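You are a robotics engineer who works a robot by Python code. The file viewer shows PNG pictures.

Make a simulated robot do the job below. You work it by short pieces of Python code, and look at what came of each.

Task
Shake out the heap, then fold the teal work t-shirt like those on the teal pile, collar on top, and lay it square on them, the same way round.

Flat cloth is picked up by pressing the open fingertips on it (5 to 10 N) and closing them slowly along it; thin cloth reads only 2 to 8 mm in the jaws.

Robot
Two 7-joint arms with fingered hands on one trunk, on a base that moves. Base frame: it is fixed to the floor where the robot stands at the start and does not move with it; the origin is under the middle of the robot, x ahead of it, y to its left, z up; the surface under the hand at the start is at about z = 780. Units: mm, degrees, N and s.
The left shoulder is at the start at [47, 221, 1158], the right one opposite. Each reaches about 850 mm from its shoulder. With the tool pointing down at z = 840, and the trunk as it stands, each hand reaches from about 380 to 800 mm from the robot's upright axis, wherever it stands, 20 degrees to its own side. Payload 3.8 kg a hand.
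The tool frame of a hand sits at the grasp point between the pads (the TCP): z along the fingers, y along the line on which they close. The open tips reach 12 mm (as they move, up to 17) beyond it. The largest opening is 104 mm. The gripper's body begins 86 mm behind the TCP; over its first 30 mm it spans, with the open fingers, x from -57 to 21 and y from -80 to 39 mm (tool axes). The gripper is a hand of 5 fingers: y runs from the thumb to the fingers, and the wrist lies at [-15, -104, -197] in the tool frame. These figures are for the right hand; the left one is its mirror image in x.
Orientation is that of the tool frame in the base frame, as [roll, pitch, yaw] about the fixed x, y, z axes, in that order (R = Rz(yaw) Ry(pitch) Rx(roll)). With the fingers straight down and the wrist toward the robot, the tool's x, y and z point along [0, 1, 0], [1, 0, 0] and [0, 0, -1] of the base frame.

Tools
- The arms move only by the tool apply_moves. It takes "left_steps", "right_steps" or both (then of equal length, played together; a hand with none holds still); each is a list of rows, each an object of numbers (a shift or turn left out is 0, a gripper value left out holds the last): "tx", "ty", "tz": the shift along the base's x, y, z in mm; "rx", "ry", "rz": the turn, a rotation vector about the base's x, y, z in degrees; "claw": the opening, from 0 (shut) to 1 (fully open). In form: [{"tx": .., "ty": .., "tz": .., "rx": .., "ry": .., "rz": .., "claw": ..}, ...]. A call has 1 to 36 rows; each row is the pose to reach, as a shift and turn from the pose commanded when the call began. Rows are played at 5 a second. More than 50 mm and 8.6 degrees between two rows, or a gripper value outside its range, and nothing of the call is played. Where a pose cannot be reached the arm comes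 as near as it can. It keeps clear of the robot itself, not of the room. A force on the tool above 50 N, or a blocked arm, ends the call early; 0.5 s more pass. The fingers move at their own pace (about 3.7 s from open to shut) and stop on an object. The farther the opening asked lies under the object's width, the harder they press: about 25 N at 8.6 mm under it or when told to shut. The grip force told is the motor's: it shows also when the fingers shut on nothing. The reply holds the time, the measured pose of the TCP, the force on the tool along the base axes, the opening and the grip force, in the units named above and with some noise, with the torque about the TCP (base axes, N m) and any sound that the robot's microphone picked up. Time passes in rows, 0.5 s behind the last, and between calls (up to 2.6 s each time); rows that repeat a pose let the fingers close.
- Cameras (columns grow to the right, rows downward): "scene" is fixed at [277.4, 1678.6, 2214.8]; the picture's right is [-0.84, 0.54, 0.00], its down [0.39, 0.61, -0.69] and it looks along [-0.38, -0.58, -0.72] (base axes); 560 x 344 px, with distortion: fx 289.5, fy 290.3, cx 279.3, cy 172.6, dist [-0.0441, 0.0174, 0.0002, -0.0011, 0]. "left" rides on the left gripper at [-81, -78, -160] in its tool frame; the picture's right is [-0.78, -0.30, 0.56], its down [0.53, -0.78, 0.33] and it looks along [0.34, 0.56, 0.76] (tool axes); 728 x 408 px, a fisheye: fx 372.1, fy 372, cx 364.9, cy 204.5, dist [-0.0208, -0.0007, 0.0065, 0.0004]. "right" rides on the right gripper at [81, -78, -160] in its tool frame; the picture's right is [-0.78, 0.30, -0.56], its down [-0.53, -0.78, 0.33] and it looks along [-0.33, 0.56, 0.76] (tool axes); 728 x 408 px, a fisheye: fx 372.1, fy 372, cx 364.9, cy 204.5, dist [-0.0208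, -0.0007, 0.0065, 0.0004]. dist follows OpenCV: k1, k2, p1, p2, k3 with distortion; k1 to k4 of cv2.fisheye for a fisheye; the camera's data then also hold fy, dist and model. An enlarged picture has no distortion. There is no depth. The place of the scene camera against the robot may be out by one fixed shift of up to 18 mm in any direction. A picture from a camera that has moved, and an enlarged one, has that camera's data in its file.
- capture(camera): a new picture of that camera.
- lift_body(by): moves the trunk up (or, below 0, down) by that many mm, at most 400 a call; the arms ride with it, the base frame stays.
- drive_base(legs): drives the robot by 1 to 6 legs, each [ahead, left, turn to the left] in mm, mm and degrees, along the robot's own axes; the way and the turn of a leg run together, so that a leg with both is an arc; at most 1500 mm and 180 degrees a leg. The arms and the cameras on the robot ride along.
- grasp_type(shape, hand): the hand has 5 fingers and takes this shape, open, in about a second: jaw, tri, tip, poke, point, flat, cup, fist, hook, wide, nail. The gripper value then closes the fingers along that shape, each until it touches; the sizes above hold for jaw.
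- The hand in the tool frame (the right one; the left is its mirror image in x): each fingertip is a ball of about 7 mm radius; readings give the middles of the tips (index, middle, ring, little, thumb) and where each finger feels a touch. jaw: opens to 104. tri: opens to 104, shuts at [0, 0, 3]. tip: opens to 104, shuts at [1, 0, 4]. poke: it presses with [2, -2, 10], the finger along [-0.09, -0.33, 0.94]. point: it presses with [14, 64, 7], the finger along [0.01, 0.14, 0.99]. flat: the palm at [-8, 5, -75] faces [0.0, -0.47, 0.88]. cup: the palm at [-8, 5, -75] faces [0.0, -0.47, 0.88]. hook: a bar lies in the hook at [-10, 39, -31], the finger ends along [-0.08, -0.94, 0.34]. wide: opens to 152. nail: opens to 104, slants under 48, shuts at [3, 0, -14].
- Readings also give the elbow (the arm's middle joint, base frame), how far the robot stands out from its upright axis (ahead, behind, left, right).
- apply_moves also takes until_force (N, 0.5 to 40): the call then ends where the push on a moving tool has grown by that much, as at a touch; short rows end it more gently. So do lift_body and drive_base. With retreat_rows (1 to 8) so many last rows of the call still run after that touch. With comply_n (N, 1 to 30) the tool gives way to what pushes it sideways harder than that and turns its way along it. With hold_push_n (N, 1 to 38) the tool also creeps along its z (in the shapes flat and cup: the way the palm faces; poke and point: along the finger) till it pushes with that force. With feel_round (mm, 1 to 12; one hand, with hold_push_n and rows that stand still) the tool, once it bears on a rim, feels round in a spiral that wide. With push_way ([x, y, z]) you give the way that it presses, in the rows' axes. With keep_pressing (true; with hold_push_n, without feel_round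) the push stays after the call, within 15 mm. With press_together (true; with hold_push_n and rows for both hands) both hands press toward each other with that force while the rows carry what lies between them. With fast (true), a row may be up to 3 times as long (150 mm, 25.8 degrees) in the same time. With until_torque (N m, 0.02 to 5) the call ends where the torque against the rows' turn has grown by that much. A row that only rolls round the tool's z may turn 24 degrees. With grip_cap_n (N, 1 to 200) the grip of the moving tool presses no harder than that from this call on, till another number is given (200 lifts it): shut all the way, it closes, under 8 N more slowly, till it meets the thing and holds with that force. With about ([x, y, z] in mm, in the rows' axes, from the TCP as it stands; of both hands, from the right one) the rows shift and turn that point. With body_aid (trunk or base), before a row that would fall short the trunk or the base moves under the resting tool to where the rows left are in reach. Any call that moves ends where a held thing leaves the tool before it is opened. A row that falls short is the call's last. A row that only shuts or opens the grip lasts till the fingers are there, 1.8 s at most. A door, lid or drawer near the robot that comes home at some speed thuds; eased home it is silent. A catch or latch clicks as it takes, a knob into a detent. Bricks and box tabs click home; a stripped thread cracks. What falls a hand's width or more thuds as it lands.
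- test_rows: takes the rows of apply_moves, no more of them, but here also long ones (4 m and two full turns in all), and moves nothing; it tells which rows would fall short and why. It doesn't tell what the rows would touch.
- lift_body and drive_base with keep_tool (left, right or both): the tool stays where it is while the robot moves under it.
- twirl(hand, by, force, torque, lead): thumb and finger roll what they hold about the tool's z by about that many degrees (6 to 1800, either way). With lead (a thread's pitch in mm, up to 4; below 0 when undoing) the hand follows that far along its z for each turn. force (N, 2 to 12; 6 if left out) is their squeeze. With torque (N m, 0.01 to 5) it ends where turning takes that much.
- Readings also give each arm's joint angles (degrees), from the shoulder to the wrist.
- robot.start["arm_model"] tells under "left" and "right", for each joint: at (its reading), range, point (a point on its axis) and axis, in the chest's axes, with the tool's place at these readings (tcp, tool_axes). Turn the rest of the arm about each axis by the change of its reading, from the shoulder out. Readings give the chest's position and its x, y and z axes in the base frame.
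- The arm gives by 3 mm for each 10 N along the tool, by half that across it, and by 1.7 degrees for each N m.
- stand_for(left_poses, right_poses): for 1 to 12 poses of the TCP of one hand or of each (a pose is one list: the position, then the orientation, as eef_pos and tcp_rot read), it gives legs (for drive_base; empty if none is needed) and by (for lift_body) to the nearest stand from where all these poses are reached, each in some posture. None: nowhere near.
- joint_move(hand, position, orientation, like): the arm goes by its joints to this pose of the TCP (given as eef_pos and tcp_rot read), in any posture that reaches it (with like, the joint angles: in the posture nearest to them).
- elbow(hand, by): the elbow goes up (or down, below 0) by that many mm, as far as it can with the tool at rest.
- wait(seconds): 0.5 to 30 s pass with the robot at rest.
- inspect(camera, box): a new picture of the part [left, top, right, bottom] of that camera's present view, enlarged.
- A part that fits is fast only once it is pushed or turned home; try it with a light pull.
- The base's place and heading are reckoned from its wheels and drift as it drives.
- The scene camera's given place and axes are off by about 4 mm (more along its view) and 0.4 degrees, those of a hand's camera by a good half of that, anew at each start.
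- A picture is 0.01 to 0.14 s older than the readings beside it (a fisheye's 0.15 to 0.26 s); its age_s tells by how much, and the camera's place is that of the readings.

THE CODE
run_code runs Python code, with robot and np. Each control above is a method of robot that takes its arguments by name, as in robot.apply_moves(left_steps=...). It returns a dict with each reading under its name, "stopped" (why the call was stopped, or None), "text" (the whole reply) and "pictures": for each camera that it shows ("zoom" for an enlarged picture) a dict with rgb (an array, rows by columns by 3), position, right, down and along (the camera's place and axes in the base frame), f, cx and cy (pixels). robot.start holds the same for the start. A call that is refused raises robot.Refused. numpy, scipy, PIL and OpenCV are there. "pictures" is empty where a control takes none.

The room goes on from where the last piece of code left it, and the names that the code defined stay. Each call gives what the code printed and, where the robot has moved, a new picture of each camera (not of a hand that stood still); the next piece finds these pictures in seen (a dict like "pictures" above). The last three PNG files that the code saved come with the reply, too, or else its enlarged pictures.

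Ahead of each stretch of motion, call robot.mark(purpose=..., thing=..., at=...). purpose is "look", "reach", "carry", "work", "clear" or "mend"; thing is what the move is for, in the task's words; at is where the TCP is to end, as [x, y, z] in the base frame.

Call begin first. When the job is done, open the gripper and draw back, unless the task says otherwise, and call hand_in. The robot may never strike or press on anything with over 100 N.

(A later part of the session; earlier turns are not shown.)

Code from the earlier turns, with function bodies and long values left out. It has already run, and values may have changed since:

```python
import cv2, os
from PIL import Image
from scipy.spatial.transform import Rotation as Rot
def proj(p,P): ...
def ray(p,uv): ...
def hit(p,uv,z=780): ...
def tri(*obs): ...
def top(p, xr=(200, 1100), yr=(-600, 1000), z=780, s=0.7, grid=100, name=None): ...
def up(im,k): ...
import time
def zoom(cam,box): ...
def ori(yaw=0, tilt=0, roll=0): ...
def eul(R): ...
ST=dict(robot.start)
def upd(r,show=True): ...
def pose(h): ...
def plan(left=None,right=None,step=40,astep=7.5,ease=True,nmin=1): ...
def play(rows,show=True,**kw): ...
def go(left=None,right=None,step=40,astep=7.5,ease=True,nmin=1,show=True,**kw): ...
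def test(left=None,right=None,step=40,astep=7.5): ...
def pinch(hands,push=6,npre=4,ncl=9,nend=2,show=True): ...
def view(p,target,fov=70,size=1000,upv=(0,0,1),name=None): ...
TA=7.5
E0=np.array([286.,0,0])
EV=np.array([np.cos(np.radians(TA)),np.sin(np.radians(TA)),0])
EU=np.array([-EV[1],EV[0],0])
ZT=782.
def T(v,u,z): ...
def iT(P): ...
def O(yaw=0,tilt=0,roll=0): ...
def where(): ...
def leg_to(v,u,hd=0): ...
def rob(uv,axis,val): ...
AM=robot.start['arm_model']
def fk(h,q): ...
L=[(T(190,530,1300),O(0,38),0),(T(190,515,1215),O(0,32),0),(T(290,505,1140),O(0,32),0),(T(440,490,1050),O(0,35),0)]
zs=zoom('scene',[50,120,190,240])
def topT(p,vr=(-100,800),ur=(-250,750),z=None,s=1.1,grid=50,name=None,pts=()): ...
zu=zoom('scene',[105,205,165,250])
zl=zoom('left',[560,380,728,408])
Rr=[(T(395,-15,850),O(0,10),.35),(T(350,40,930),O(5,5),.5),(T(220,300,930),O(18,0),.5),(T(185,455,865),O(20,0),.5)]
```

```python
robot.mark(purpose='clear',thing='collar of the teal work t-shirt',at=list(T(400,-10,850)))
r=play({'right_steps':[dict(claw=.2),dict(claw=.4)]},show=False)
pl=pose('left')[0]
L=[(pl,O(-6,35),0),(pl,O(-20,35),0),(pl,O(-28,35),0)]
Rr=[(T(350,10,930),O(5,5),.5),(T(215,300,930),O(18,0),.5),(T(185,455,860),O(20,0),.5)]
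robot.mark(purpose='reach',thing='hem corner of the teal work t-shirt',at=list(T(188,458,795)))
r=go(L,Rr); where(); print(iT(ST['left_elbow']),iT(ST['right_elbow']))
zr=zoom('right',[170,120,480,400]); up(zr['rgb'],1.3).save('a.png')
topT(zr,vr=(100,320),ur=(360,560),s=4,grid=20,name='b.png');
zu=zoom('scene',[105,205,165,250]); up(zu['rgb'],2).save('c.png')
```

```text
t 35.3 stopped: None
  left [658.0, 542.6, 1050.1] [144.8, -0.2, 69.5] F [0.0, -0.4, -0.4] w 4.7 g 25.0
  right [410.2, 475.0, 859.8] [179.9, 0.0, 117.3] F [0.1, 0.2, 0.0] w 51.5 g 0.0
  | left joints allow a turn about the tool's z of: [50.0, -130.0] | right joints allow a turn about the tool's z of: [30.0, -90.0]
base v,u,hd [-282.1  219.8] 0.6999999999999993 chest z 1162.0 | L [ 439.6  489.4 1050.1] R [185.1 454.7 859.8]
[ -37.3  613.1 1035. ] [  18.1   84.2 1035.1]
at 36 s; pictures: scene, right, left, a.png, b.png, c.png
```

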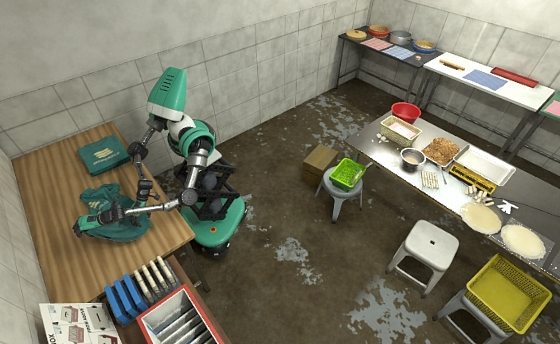

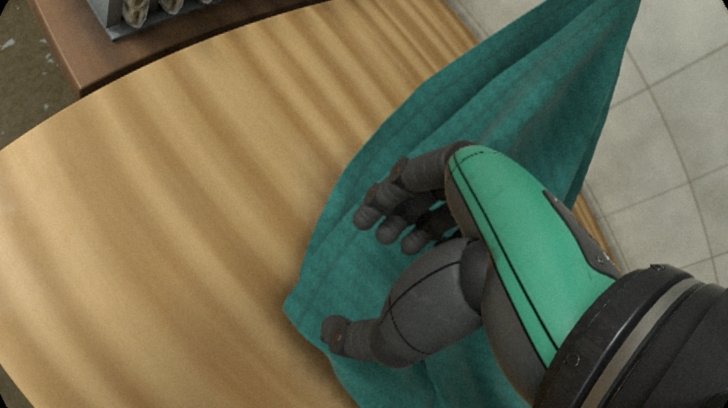

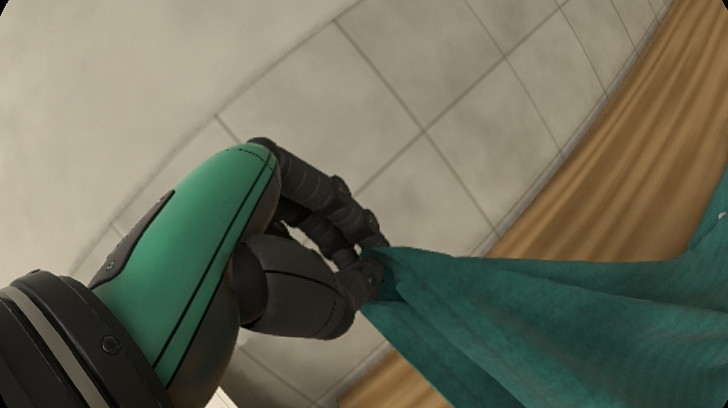

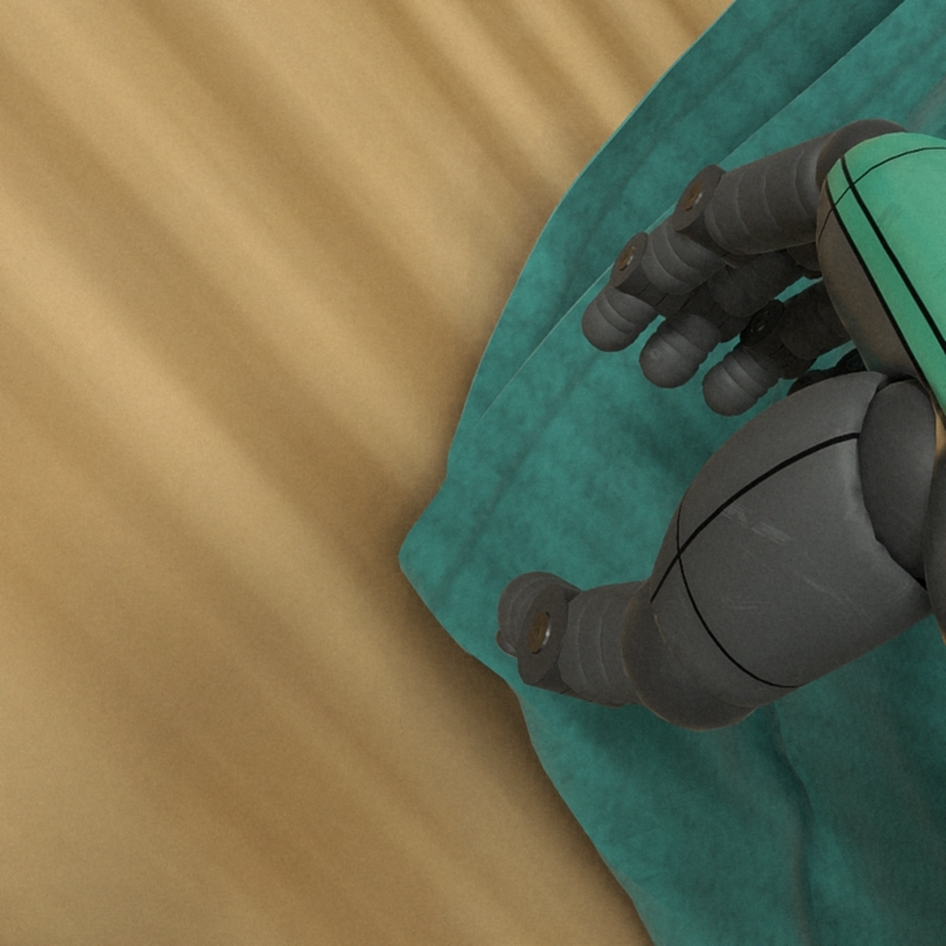

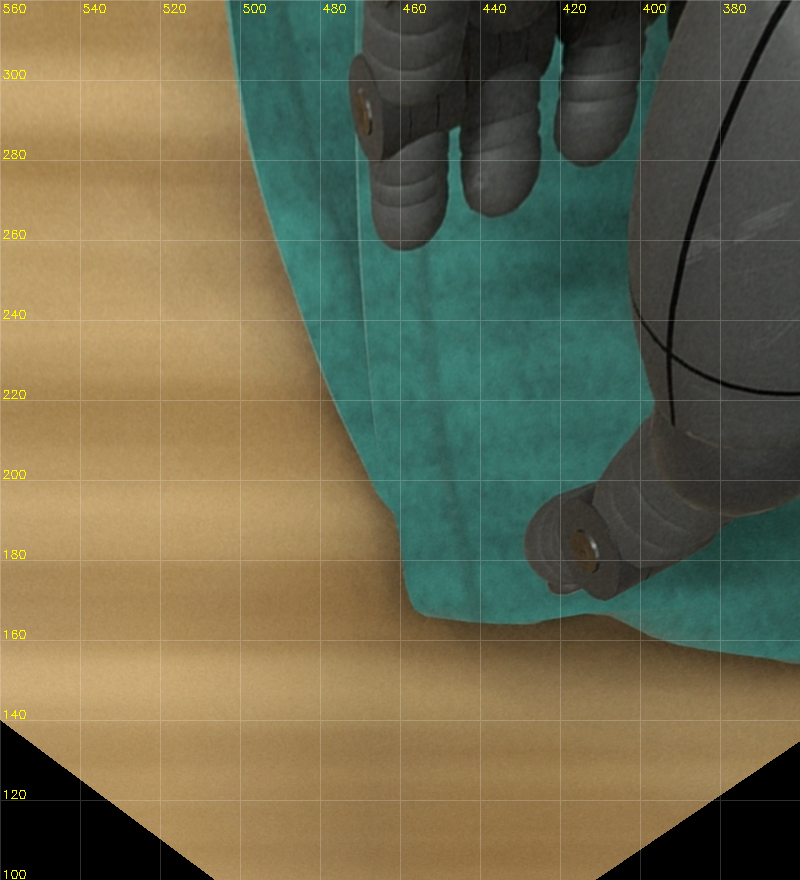

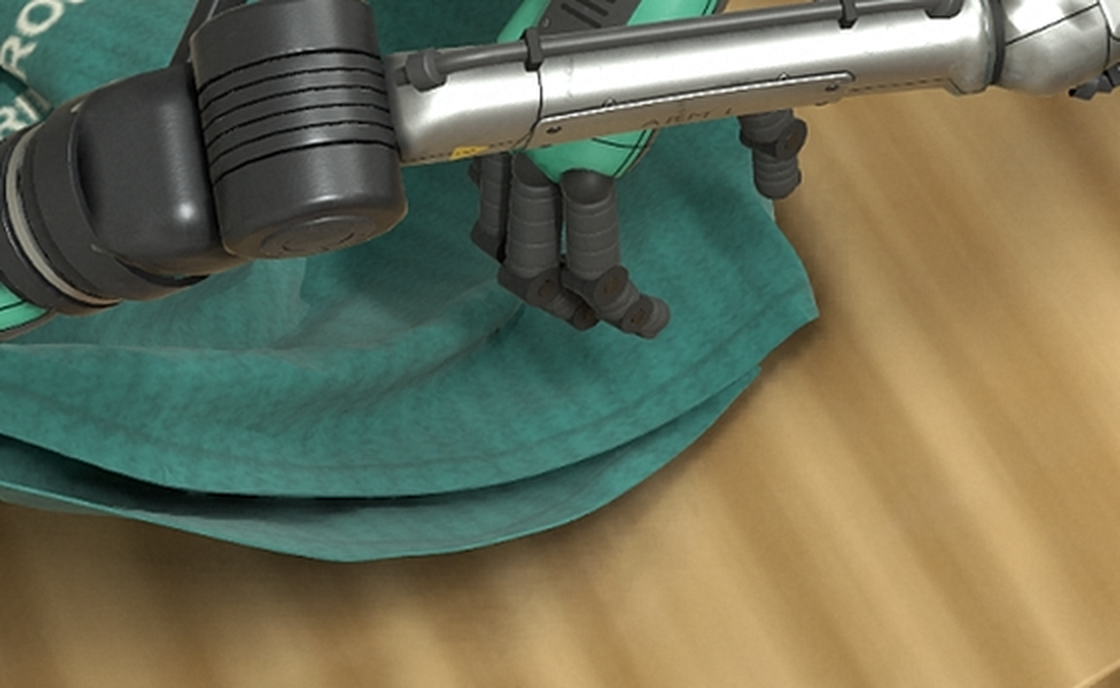

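```python
r=go(None,[(T(177,444,801),O(16,0),.5)],step=25,show=False)
r=pinch(['right'],npre=4,ncl=8); where()
zr=zoom('right',[270,180,450,360]); up(zr['rgb'],1.0).save('a.png')
```

```text
t 41.9 stopped: None
  left [657.4, 542.6, 1050.2] [144.8, -0.2, 69.6] F [-0.2, -0.5, -0.5] w 4.7 g 24.6
  right [403.8, 464.0, 795.5] [-180.0, 0.0, 113.8] F [1.1, 1.2, 6.9] w 8.6 g 24.6
  | right joints allow a turn about the tool's z of: [30.0, -100.0]
base v,u,hd [-282.2  219.8] 0.6999999999999993 chest z 1163.2 | L [ 439.   489.5 1050.2] R [177.4 444.7 795.5]
at 42 s; pictures: scene, right, a.png
```

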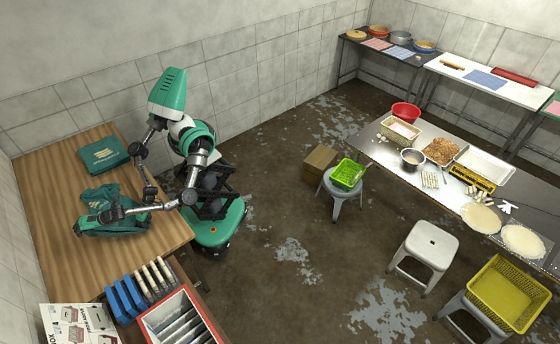

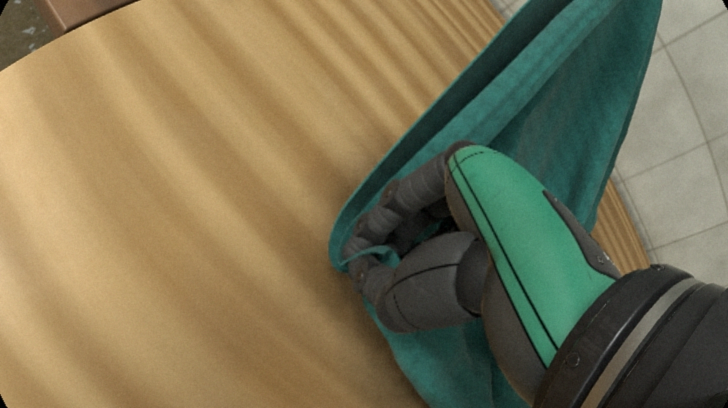

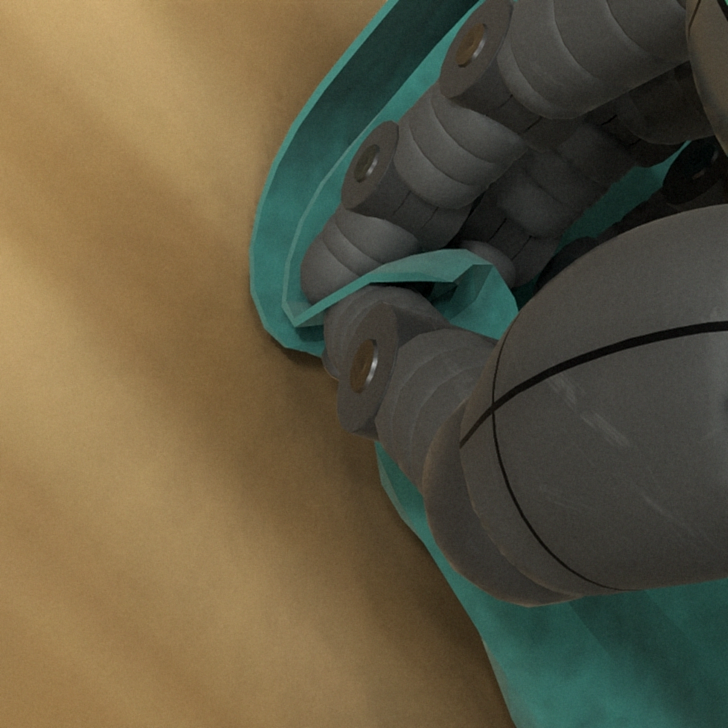

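```python
for z in (250,300):
  print(z,[tuple(np.round(rob(uv,2,z)[:2]).astype(int).tolist()) for uv in [(377,455),(410,400),(470,620),(520,655),(590,668),(660,635),(700,585),(780,440),(775,380),(750,350)]])
zv=zoom('scene',[160,220,240,310]); up(zv['rgb'],2).save('a.png')
from scipy.optimize import least_squares
CH0=np.array([7.5,0,1162.5]); CAX=np.array([[0.9916,0,0.1295],[0,1,0],[-0.1295,0,0.9916]])
def chest(base):
    v,u,hd,dz=base; Rz=Rot.from_euler('z',hd+TA,degrees=True).as_matrix()
    return T(v,u,dz)+Rz@CH0, Rz@CAX
QN={'left':np.array([45,50,-25,105,30,-80,40.]),'right':np.array([45,50,-25,105,30,-80,40.])}
def ik(h,P,R,base,q0=None):
    c,A=chest(base); p=A.T@(P-c); Rt=A.T@R; rg=np.array(AM[h]['range']); lo=rg[:,0]+3; hi=rg[:,1]-3; lo[3]=12
    q=np.array(QN[h] if q0 is None else q0,float)
    for it in range(80):
        t,Rr,pts,axs=fk(h,q); e=np.r_[p-t,200*Rot.from_matrix(Rt@Rr.T).as_rotvec()]
        if np.linalg.norm(e)<.5 and it>8: break
        J=np.vstack([np.cross(axs,t-pts).T,200*axs.T])*np.pi/180
        for k in range(2):
            Jp=J.T@np.linalg.inv(J@J.T+.05*np.eye(6)); dq=Jp@e+(np.eye(7)-Jp@J)@(.1*(QN[h]-q))*(it<40)
            bad=((q>=hi)&(dq>0))|((q<=lo)&(dq<0))
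            if not bad.any(): break
            J[:,bad]=0
        q=np.clip(q+dq*min(1,12/np.abs(dq).max()),lo,hi)
    return np.linalg.norm(e),q,iT(c+A@pts[3])
def chk(h,v,u,z,o,base,q0=None,pr=True):
    e,q,el=ik(h,T(v,u,z),O(*o),base,q0)
    if pr: print(h,(v,u,z),o,base,'err %.0f'%e,np.round(q),'elbow',np.round(el))
    return e,q
for base in [(-250,400,-25,200),(-250,400,-40,200),(-230,380,-15,200)]:
    for u,z,t in[(620,1600,60),(450,1400,50),(300,1250,40)]:
        chk('left',555,u,z,(-10,t),base); chk('right',105,u,z,(30,t),base)
```

```text
250 [(197, -174), (119, -228), (229, 129), (208, 212), (153, 283), (64, 301), (-14, 275), (-223, 160), (-279, 72), (-284, 6)]
300 [(205, -133), (129, -186), (237, 163), (216, 243), (162, 313), (75, 330), (-1, 305), (-205, 192), (-259, 107), (-264, 43)]
left (555, 620, 1600) (-10, 60) (-250, 400, -25, 200) err 0 [ 84.  55. -15.  76.  39. -50.   7.] elbow [ 145.  718. 1345.]
right (105, 620, 1600) (30, 60) (-250, 400, -25, 200) err 0 [123. -20. -56.  96.  27. -72.  72.] elbow [ -37.  193. 1486.]
left (555, 450, 1400) (-10, 50) (-250, 400, -25, 200) err 0 [ 62.  46. -23.  93.  13. -53.  37.] elbow [ 142.  683. 1258.]
right (105, 450, 1400) (30, 50) (-250, 400, -25, 200) err 0 [ 70.   3. -58. 137.  15. -78.  48.] elbow [ -55.   75. 1237.]
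left (555, 300, 1250) (-10, 40) (-250, 400, -25, 200) err 0 [ 63.  26. -37.  77.  -5. -55.  50.] elbow [ 148.  584. 1226.]
right (105, 300, 1250) (30, 40) (-250, 400, -25, 200) err 24 [ 46.  41. -47. 141.  41. -48.  25.] elbow [-229.  -48. 1186.]
left (555, 620, 1600) (-10, 60) (-250, 400, -40, 200) err 0 [ 42.  82.  21.  85.  50. -49.  12.] elbow [ 146.  736. 1348.]
right (105, 620, 1600) (30, 60) (-250, 400, -40, 200) err 0 [140. -20. -62.  92.  37. -54.  86.] elbow [-134.  176. 1548.]
left (555, 450, 1400) (-10, 50) (-250, 400, -40, 200) err 0 [ 29.  67.   9. 105.  19. -55.  43.] elbow [ 154.  703. 1267.]
right (105, 450, 1400) (30, 50) (-250, 400, -40, 200) err 0 [ 71.  -6. -62. 129.  20. -67.  45.] elbow [-119.   75. 1240.]
left (555, 300, 1250) (-10, 40) (-250, 400, -40, 200) err 0 [ 47.  49. -24.  94.  -0. -61.  54.] elbow [ 179.  605. 1220.]
right (105, 300, 1250) (30, 40) (-250, 400, -40, 200) err 0 [ 46.  24. -53. 136.  39. -51.  16.] elbow [-276.    7. 1152.]
left (555, 620, 1600) (-10, 60) (-230, 380, -15, 200) err 0 [ 89.  44. -20.  72.  39. -48.   5.] elbow [ 135.  712. 1351.]
right (105, 620, 1600) (30, 60) (-230, 380, -15, 200) err 0 [121. -19. -56.  98.  23. -82.  70.] elbow [  18.  208. 1482.]
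left (555, 450, 1400) (-10, 50) (-230, 380, -15, 200) err 0 [ 68.  35. -29.  89.  12. -52.  35.] elbow [ 133.  673. 1258.]
right (105, 450, 1400) (30, 50) (-230, 380, -15, 200) err 7 [ 71.   2. -58. 141.  10. -92.  50.] elbow [  22.  101. 1240.]
left (555, 300, 1250) (-10, 40) (-230, 380, -15, 200) err 0 [ 67.  16. -42.  73.  -5. -53.  49.] elbow [ 137.  576. 1231.]
right (105, 300, 1250) (30, 40) (-230, 380, -15, 200) err 70 [ 56.  55. -50. 141.  52. -43.  31.] elbow [-154. -103. 1248.]
at 43 s; pictures: a.png
```

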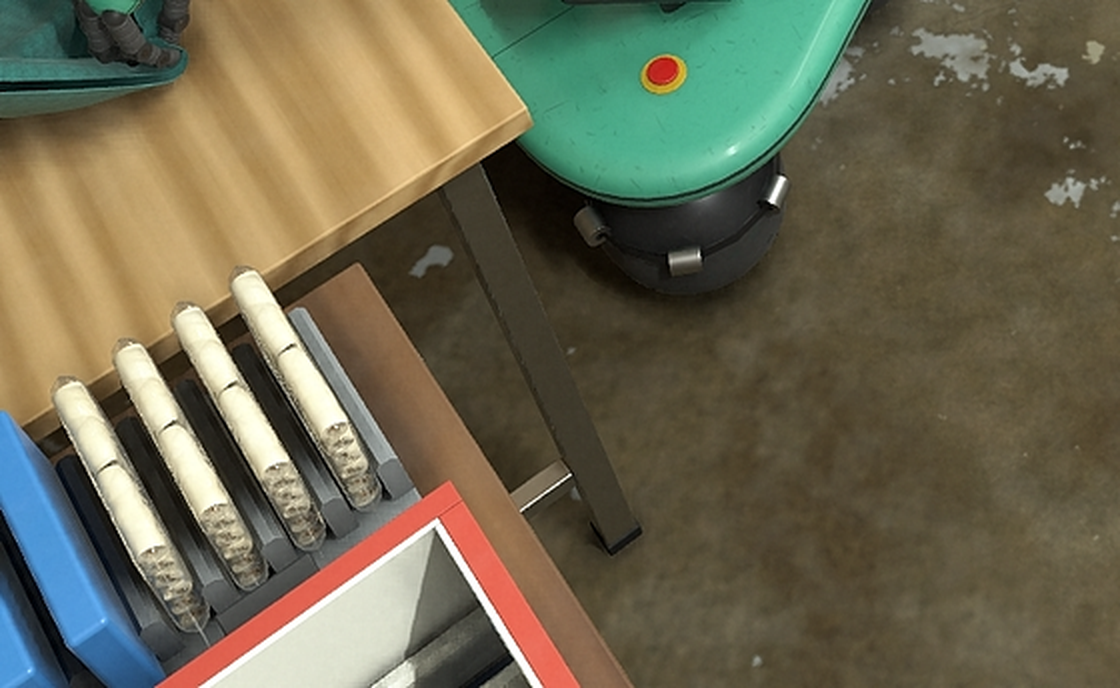

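```python
print('leg',iT(hit(zv,(612/2,552/2),0)),iT(hit(zv,(640/2,532/2),0)),'corner',iT(hit(zv,(530/2,116/2),782)))
def best(h,v,u,z,base,tilts,yaws):
    out=[]
    for t in tilts:
        for y in yaws:
            e,q,el=ik(h,T(v,u,z),O(y,t),base)
            if e<2:
                rg=np.array(AM[h]['range']); m=min((q-rg[:,0])[[0,1,2,4,5,6]].min(),(rg[:,1]-q).min(),(q[3]-20)/2)
                out.append((round(m),y,t))
    return max(out) if out else None
t0=time.time()
for hd in(-15,-30):
    print('hd',hd)
    for z in(1400,1150,900):
        print(z,'L',[(u,best('left',535,u,z,(-260,0,hd,0),(35,60) if z>1000 else (25,40),(-35,-10))) for u in(-250,-150,0,200,300)])
        print(z,'R',[(u,best('right',85,u,z,(-260,0,hd,0),(10,35,60) if z>1000 else (0,20),(-30,0,30,55))) for u in(-250,-150,0,200,300)])
print(time.time()-t0)
```

```text
leg [ 76.5 651.9   0. ] [ 44.5 652.7   0. ] corner [  3.2 683.5 782. ]
hd -15
1400 L [(-250, None), (-150, (6, -35, 60)), (0, (22, -10, 60)), (200, (25, -10, 60)), (300, (22, -10, 60))]
1400 R [(-250, (35, 55, 60)), (-150, (25, 55, 60)), (0, (27, 55, 35)), (200, (9, 55, 60)), (300, (3, 55, 60))]
1150 L [(-250, (9, -35, 60)), (-150, (22, -35, 60)), (0, (32, -10, 60)), (200, (35, -10, 60)), (300, (32, -10, 60))]
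1150 R [(-250, (18, 55, 35)), (-150, (18, 55, 10)), (0, (18, 55, 10)), (200, (18, 55, 60)), (300, (6, 55, 60))]
900 L [(-250, None), (-150, (11, -35, 40)), (0, (25, -10, 40)), (200, (28, -10, 40)), (300, (25, -10, 40))]
900 R [(-250, (19, 55, 20)), (-150, (14, 55, 0)), (0, (19, 55, 0)), (200, (22, 55, 20)), (300, (4, 55, 20))]
hd -30
1400 L [(-250, (11, -35, 60)), (-150, (21, -10, 60)), (0, (31, -10, 60)), (200, (32, -10, 60)), (300, (27, -10, 60))]
1400 R [(-250, (39, 55, 60)), (-150, (35, 55, 60)), (0, (26, 55, 60)), (200, (3, 55, 60)), (300, (3, 55, 60))]
1150 L [(-250, (24, -35, 60)), (-150, (32, -10, 60)), (0, (40, -10, 60)), (200, (41, -10, 60)), (300, (37, -10, 60))]
1150 R [(-250, (30, 55, 35)), (-150, (20, 55, 35)), (0, (21, 55, 10)), (200, (13, 55, 60)), (300, None)]
900 L [(-250, (15, -35, 40)), (-150, (24, -10, 40)), (0, (34, -10, 40)), (200, (35, -10, 40)), (300, (31, -10, 40))]
900 R [(-250, (31, 55, 20)), (-150, (26, 55, 0)), (0, (30, 55, 0)), (200, (11, 55, 20)), (300, None)]
4.397891044616699
at 43 s; pictures: none, as the robot has not moved
```

```python
L=[(T(450,490,1075),O(-27,36),0),(T(490,490,1170),O(-22,42),0),(T(505,480,1400),O(-15,58),0)]
Rr=[(T(175,444,870),O(19,3),0),(T(130,440,1080),O(34,25),0),(T(85,450,1400),O(50,55),0)]
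r=test(L,Rr,step=35)
if 'every row is in reach' in r['text']:
    robot.mark(purpose='work',thing='lift the teal work t-shirt by its hem corners',at=list(T(85,450,1600)))
    r=go(L,Rr,step=35); where()
    upd(robot.lift_body(by=205)); where()
    zs=zoom('scene',[10,60,190,250]); up(zs['rgb'],2).save('a.png')
    zr=zoom('right',[0,250,380,408]); zl=zoom('left',[360,250,728,408])
    up(zr['rgb'],1.2).save('b.png'); up(zl['rgb'],1.2).save('c.png')
```

```text
20 rows: every row is in reach
left fingertips at the last pose, as now bent (base frame): [[734.0, 534.0, 1409.0], [735.0, 552.0, 1406.0], [732.0, 568.0, 1405.0], [725.0, 586.0, 1413.0], [725.0, 542.0, 1402.0]]
right fingertips at the last pose, as now bent (base frame): [[307.0, 467.0, 1401.0], [325.0, 457.0, 1404.0], [337.0, 445.0, 1402.0], [345.0, 429.0, 1411.0], [310.0, 457.0, 1400.0]]
t 47.6 stopped: None
  left [723.4, 542.3, 1400.1] [122.0, -0.1, 82.2] F [-2.4, -0.9, -1.0] w 4.3 g 25.4
  right [311.4, 456.5, 1396.4] [125.1, -0.1, 147.4] F [1.9, -0.1, -1.4] w 1.6 g 24.5
  | left joints allow a turn about the tool's z of: [0.0, -70.0] | right joints allow a turn about the tool's z of: [120.0, -140.0]
base v,u,hd [-282.2  219.8] 0.6999999999999993 chest z 1161.4 | L [ 504.4  480.6 1400.1] R [  84.8  449.3 1396.4]
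t 49.4 stopped: None
  left [726.0, 542.7, 1478.2] [121.8, 0.1, 82.1] F [-1.1, -0.3, -0.5] w 4.3 g 24.5
  right [312.7, 457.9, 1475.2] [125.0, 0.0, 147.5] F [2.1, 0.1, -0.4] w 1.6 g 25.1
  | left hand out of reach, approached as far as the arm can: row 1
base v,u,hd [-282.   219.8] 0.6999999999999993 chest z 1241.2 | L [ 507.1  480.6 1478.2] R [  86.2  450.5 1475.2]
at 50 s; pictures: scene, right, left, a.png, b.png, c.png
```

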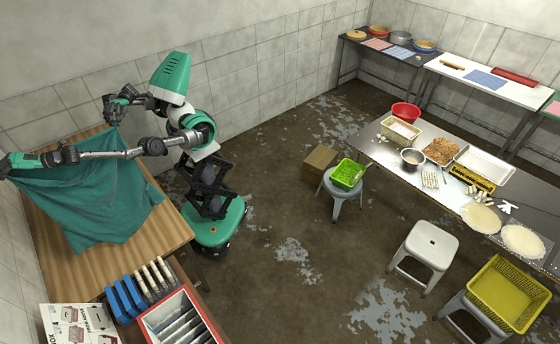

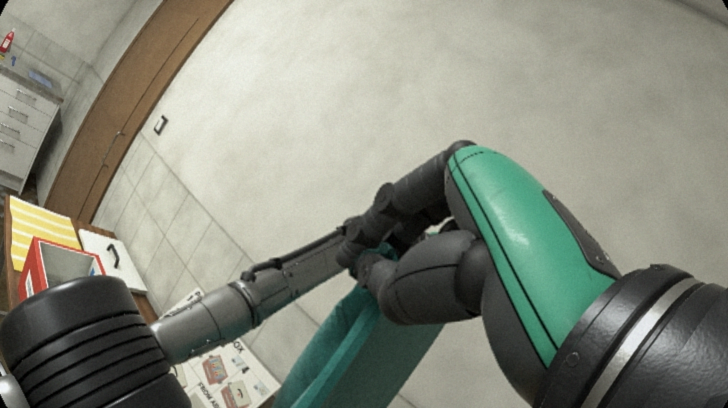

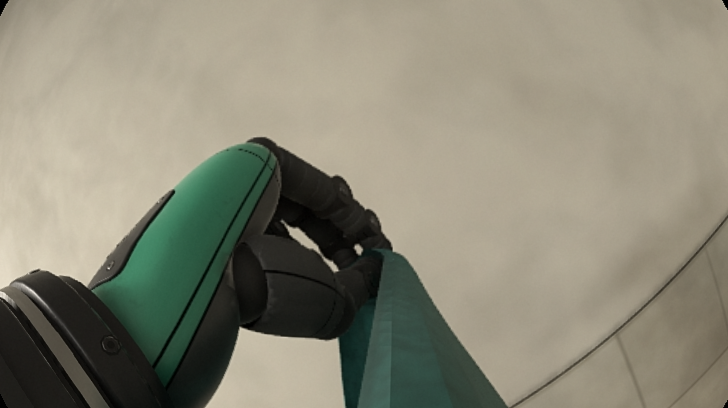

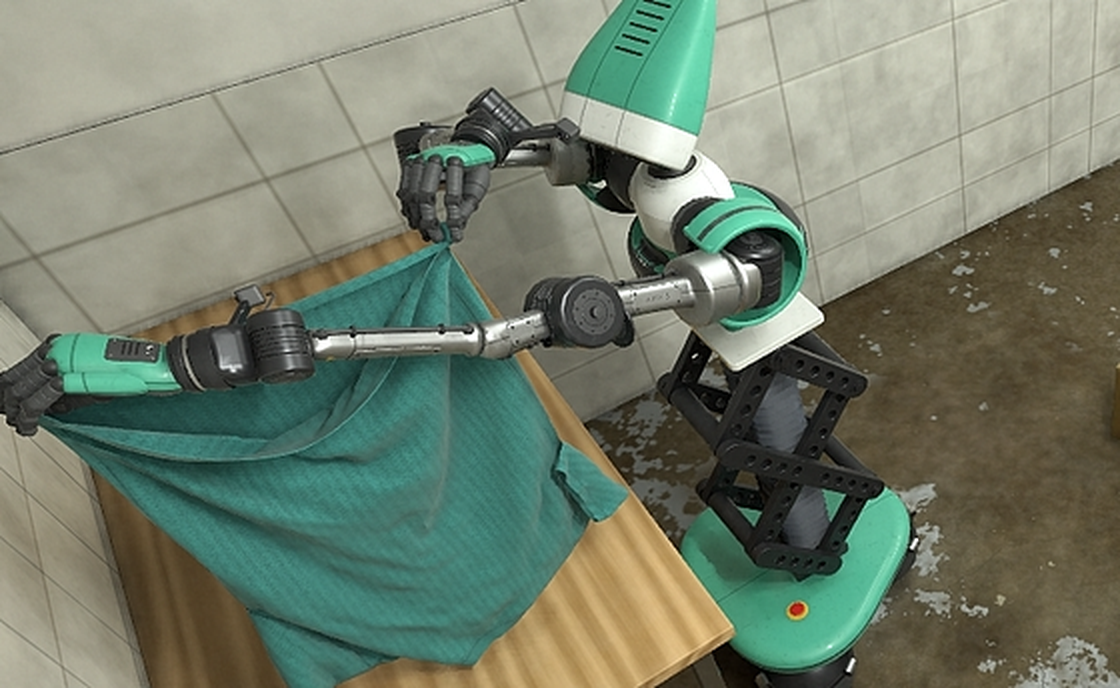

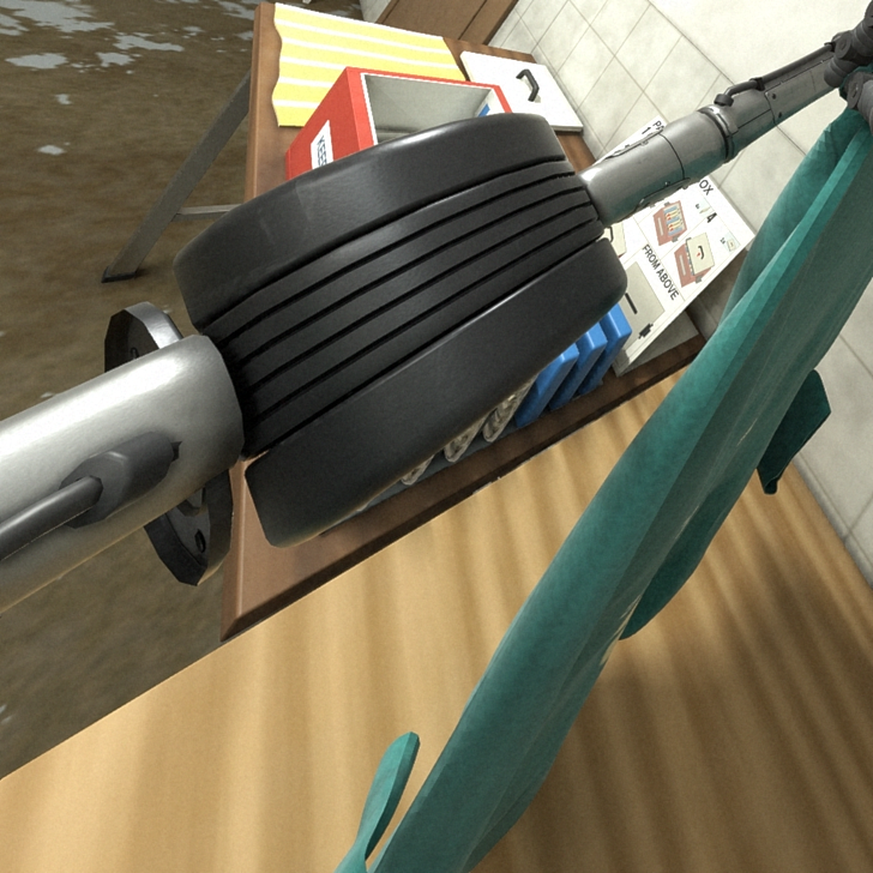

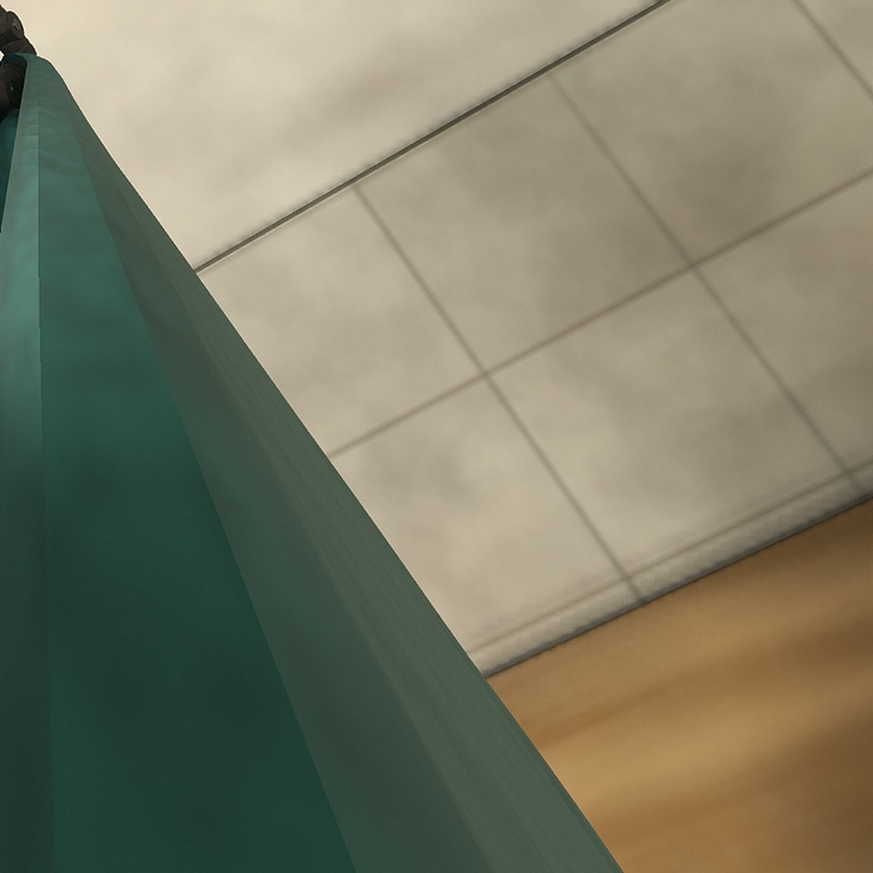

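```python
print(ST['chest axes'],ST['chest position'],ST['trunk travel left (down, up)'],ST['left_joint angles'],ST['right_joint angles'],iT(ST['left_elbow']),iT(ST['right_elbow']))
zs=zoom('scene',[0,125,190,265]); up(zs['rgb'],2.4).save('a.png')
zs2=zoom('scene',[60,180,180,262]); up(zs2['rgb'],2.2).save('b.png')
def hitu(p,uv,u0):
    w=ray(p,uv); o=p['position']; return iT(o+w*(u0-iT(o)[1])/(w@EU))
def sideT(p,u0,vr=(-150,750),zr=(700,1650),s=1.0,name=None,grid=50):
    W=int((vr[1]-vr[0])*s); H=int((zr[1]-zr[0])*s)
    Z,V=np.meshgrid(zr[1]-(np.arange(H)+.5)/s,vr[1]-(np.arange(W)+.5)/s,indexing='ij')
    P=E0+V[...,None]*EV+u0*EU+Z[...,None]*np.array([0,0,1.])
    uv=np.nan_to_num(proj(p,P),nan=-10).astype(np.float32)
    im=cv2.remap(np.ascontiguousarray(p['rgb']),uv[...,0],uv[...,1],cv2.INTER_CUBIC); o=im.copy()
    for x in range(zr[0],zr[1],grid): cv2.line(o,(0,int((zr[1]-x)*s)),(W,int((zr[1]-x)*s)),(255,255,255),1)
    for x in range(vr[0],vr[1],grid): cv2.line(o,(int((vr[1]-x)*s),0),(int((vr[1]-x)*s),H),(255,255,255),1)
    im=cv2.addWeighted(im,.82,o,.18,0)
    for x in range(zr[0],zr[1],grid): cv2.putText(im,str(x),(2,int((zr[1]-x)*s)-2),0,.4,(255,255,0),1)
    for x in range(vr[0],vr[1],grid): cv2.putText(im,str(x),(int((vr[1]-x)*s)+2,12),0,.4,(255,255,0),1)
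    Image.fromarray(im).save(name)
sideT(zs,465,name='c.png')
```

```text
[[0.988, 0.1435, -0.0576], [-0.1438, 0.9896, -0.0003], [0.0569, 0.0086, 0.9983]] [-37.1, 178.4, 1241.2] [-313.0, 144.0] [110.0, 13.8, -26.8, 16.4, 70.4, -33.9, -37.1] [109.4, 6.1, -56.8, 102.9, 40.3, -62.2, 58.7] [   4.5  500.8 1347. ] [  21.5   -4.7 1336.1]
at 52 s; pictures: a.png, b.png, c.png
```

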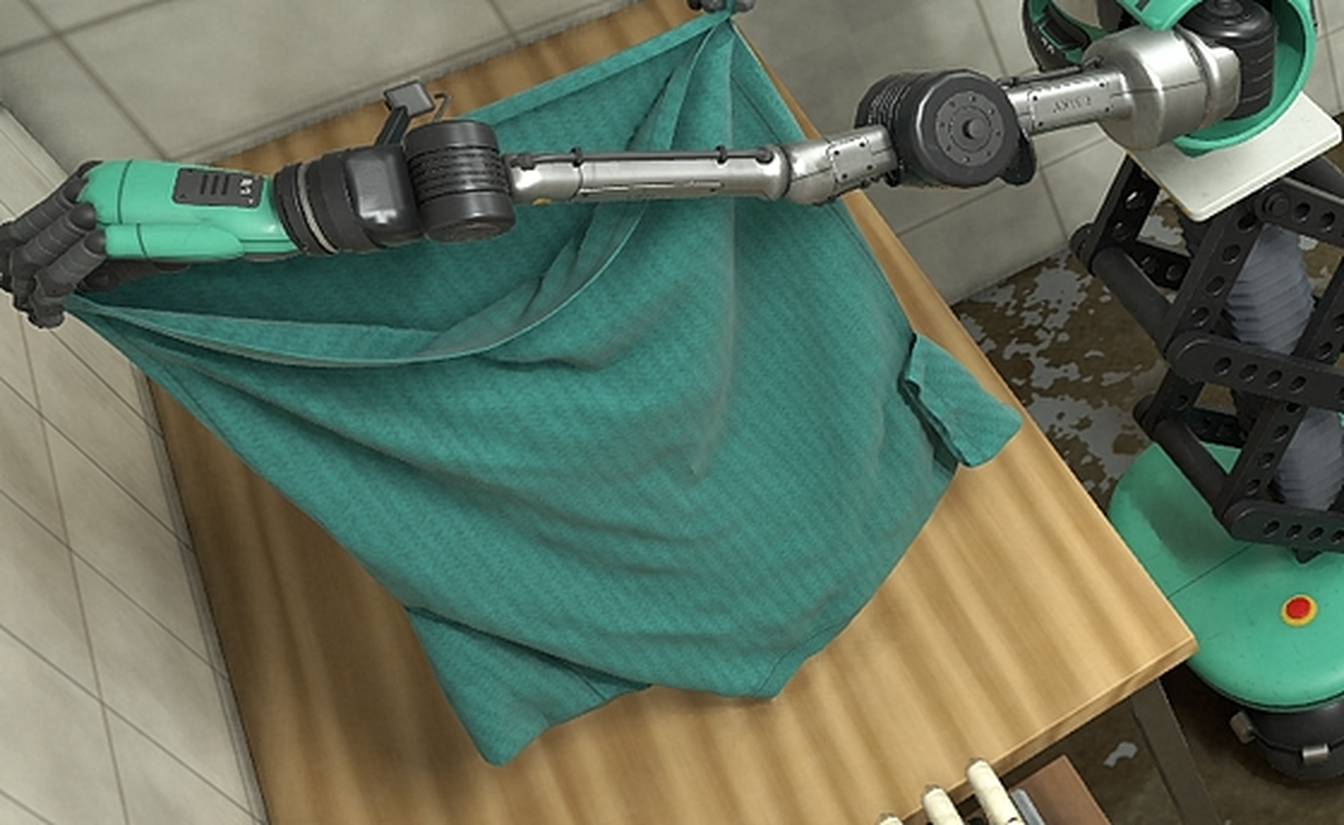

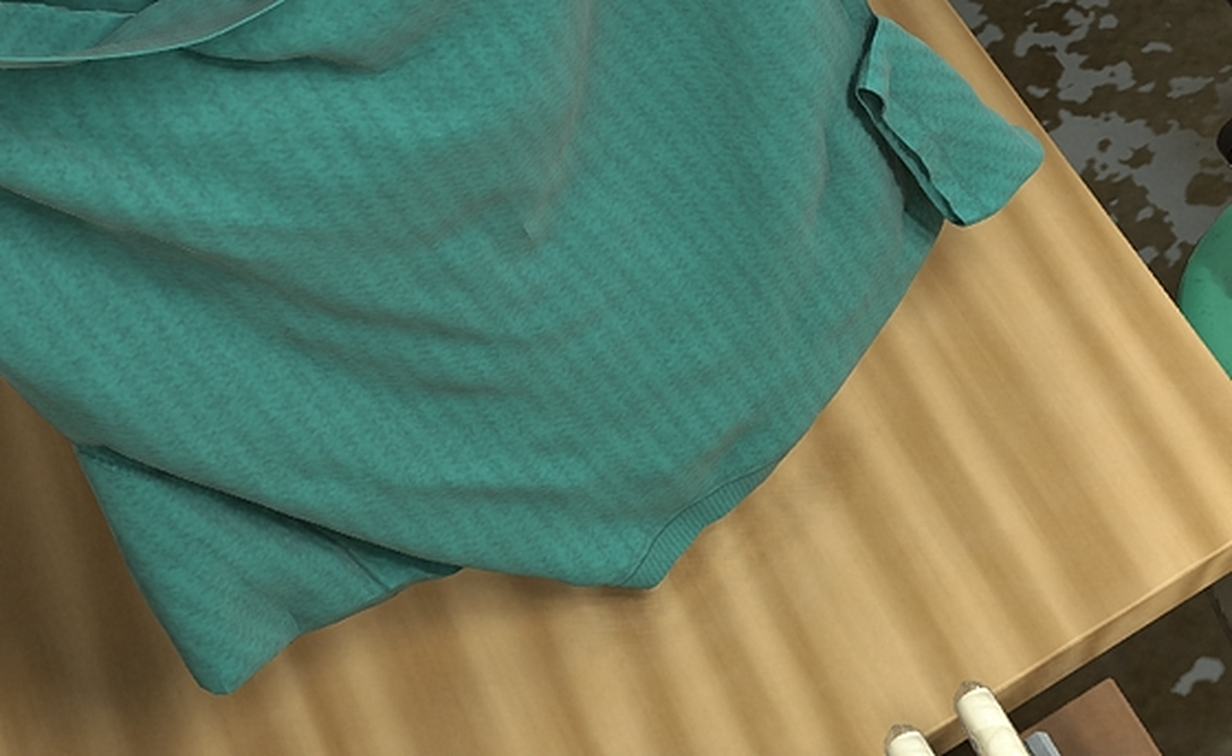

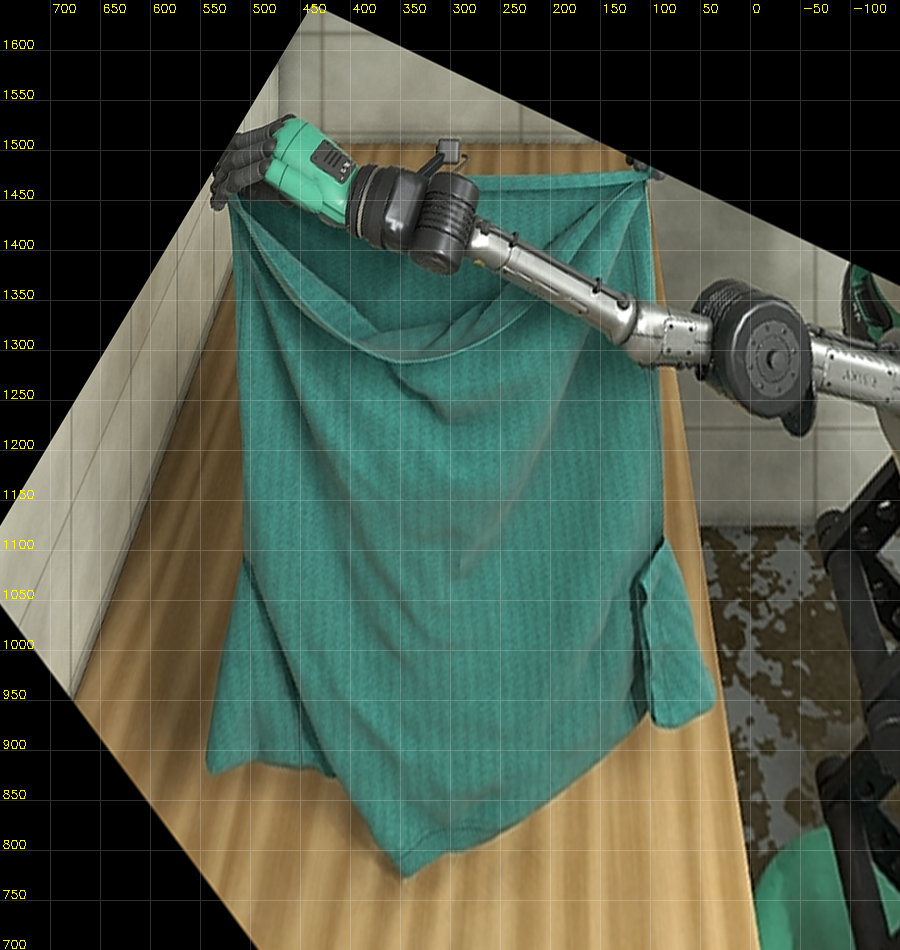

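```python
robot.mark(purpose='work',thing='shake out the teal work t-shirt',at=list(T(90,460,1530)))
lg=leg_to(-265,370,-27); print(lg)
upd(robot.drive_base(legs=[lg],keep_tool='both')); where()
print(ST['left_joint angles'],ST['right_joint angles'],iT(ST['left_elbow']),iT(ST['right_elbow']))
L=[(T(512,470,1640),O(-12,65),0)]; Rr=[(T(95,470,1640),O(50,60),0)]
r=test(L,Rr,step=35)
```

```text
[-17.76730151607021, 151.61456797280684, -27.7]
t 56.1 stopped: None
  left [720.8, 550.3, 1477.8] [121.7, 0.0, 82.8] F [-2.0, -0.8, -0.6] w 4.3 g 25.0
  right [308.8, 458.9, 1474.3] [125.2, -0.1, 148.1] F [1.9, 0.0, -0.8] w 1.6 g 25.1
base v,u,hd [-271.3  368.8] -26.4 chest z 1241.0 | L [ 502.9  488.8 1477.8] R [  82.5  452.  1474.3]
[83.4, 52.2, -25.1, 82.0, 34.7, -53.3, 18.7] [102.7, 8.6, -50.1, 108.0, 64.2, -45.8, 40.1] [ 121.3  670.9 1233.1] [ -96.2   12.7 1306.2]
7 rows: every row is in reach
left fingertips at the last pose, as now bent (base frame): [[741.0, 524.0, 1650.0], [741.0, 542.0, 1647.0], [737.0, 559.0, 1645.0], [728.0, 576.0, 1652.0], [732.0, 533.0, 1642.0]]
right fingertips at the last pose, as now bent (base frame): [[315.0, 487.0, 1643.0], [335.0, 481.0, 1648.0], [344.0, 465.0, 1643.0], [351.0, 449.0, 1651.0], [321.0, 478.0, 1646.0]]
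at 56 s; pictures: scene, left
```

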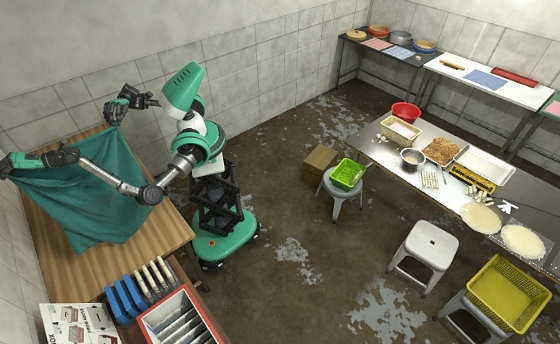

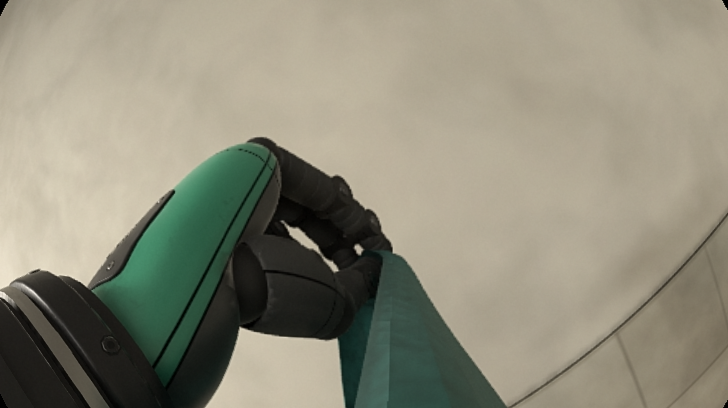

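```python
seq=[(0,20),(0,60),(0,110),(10,155),(-25,40),(15,160),(-25,40),(15,160),(-20,45),(0,60),(0,60),(0,60)]
def rws(dv): 
    return [dict(zip(('tx','ty','tz'),map(float,dv*EV+du*EU+np.array([0,0,dz]))),claw=0.) for du,dz in seq]
rows={'left_steps':rws(0),'right_steps':rws(7)}
r=play(rows,fast=True); where()
zs=zoom('scene',[0,105,190,265]); sideT(zs,470,name='a.png'); up(zs['rgb'],2.4).save('b.png')
```

```text
t 63.0 stopped: None
  left [720.4, 551.4, 1537.8] [121.6, 0.0, 82.9] F [-1.5, -0.5, -0.5] w 4.3 g 24.9
  right [316.5, 458.9, 1534.1] [125.2, -0.2, 148.2] F [1.3, 0.2, -0.8] w 1.6 g 25.0
  | left joints allow a turn about the tool's z of: [60.0, -90.0] | right joints allow a turn about the tool's z of: [130.0, -100.0]
base v,u,hd [-271.3  368.8] -26.4 chest z 1240.5 | L [ 502.7  490.  1537.8] R [  90.1  451.  1534.1]
at 63 s; pictures: scene, right, left, a.png, b.png
```

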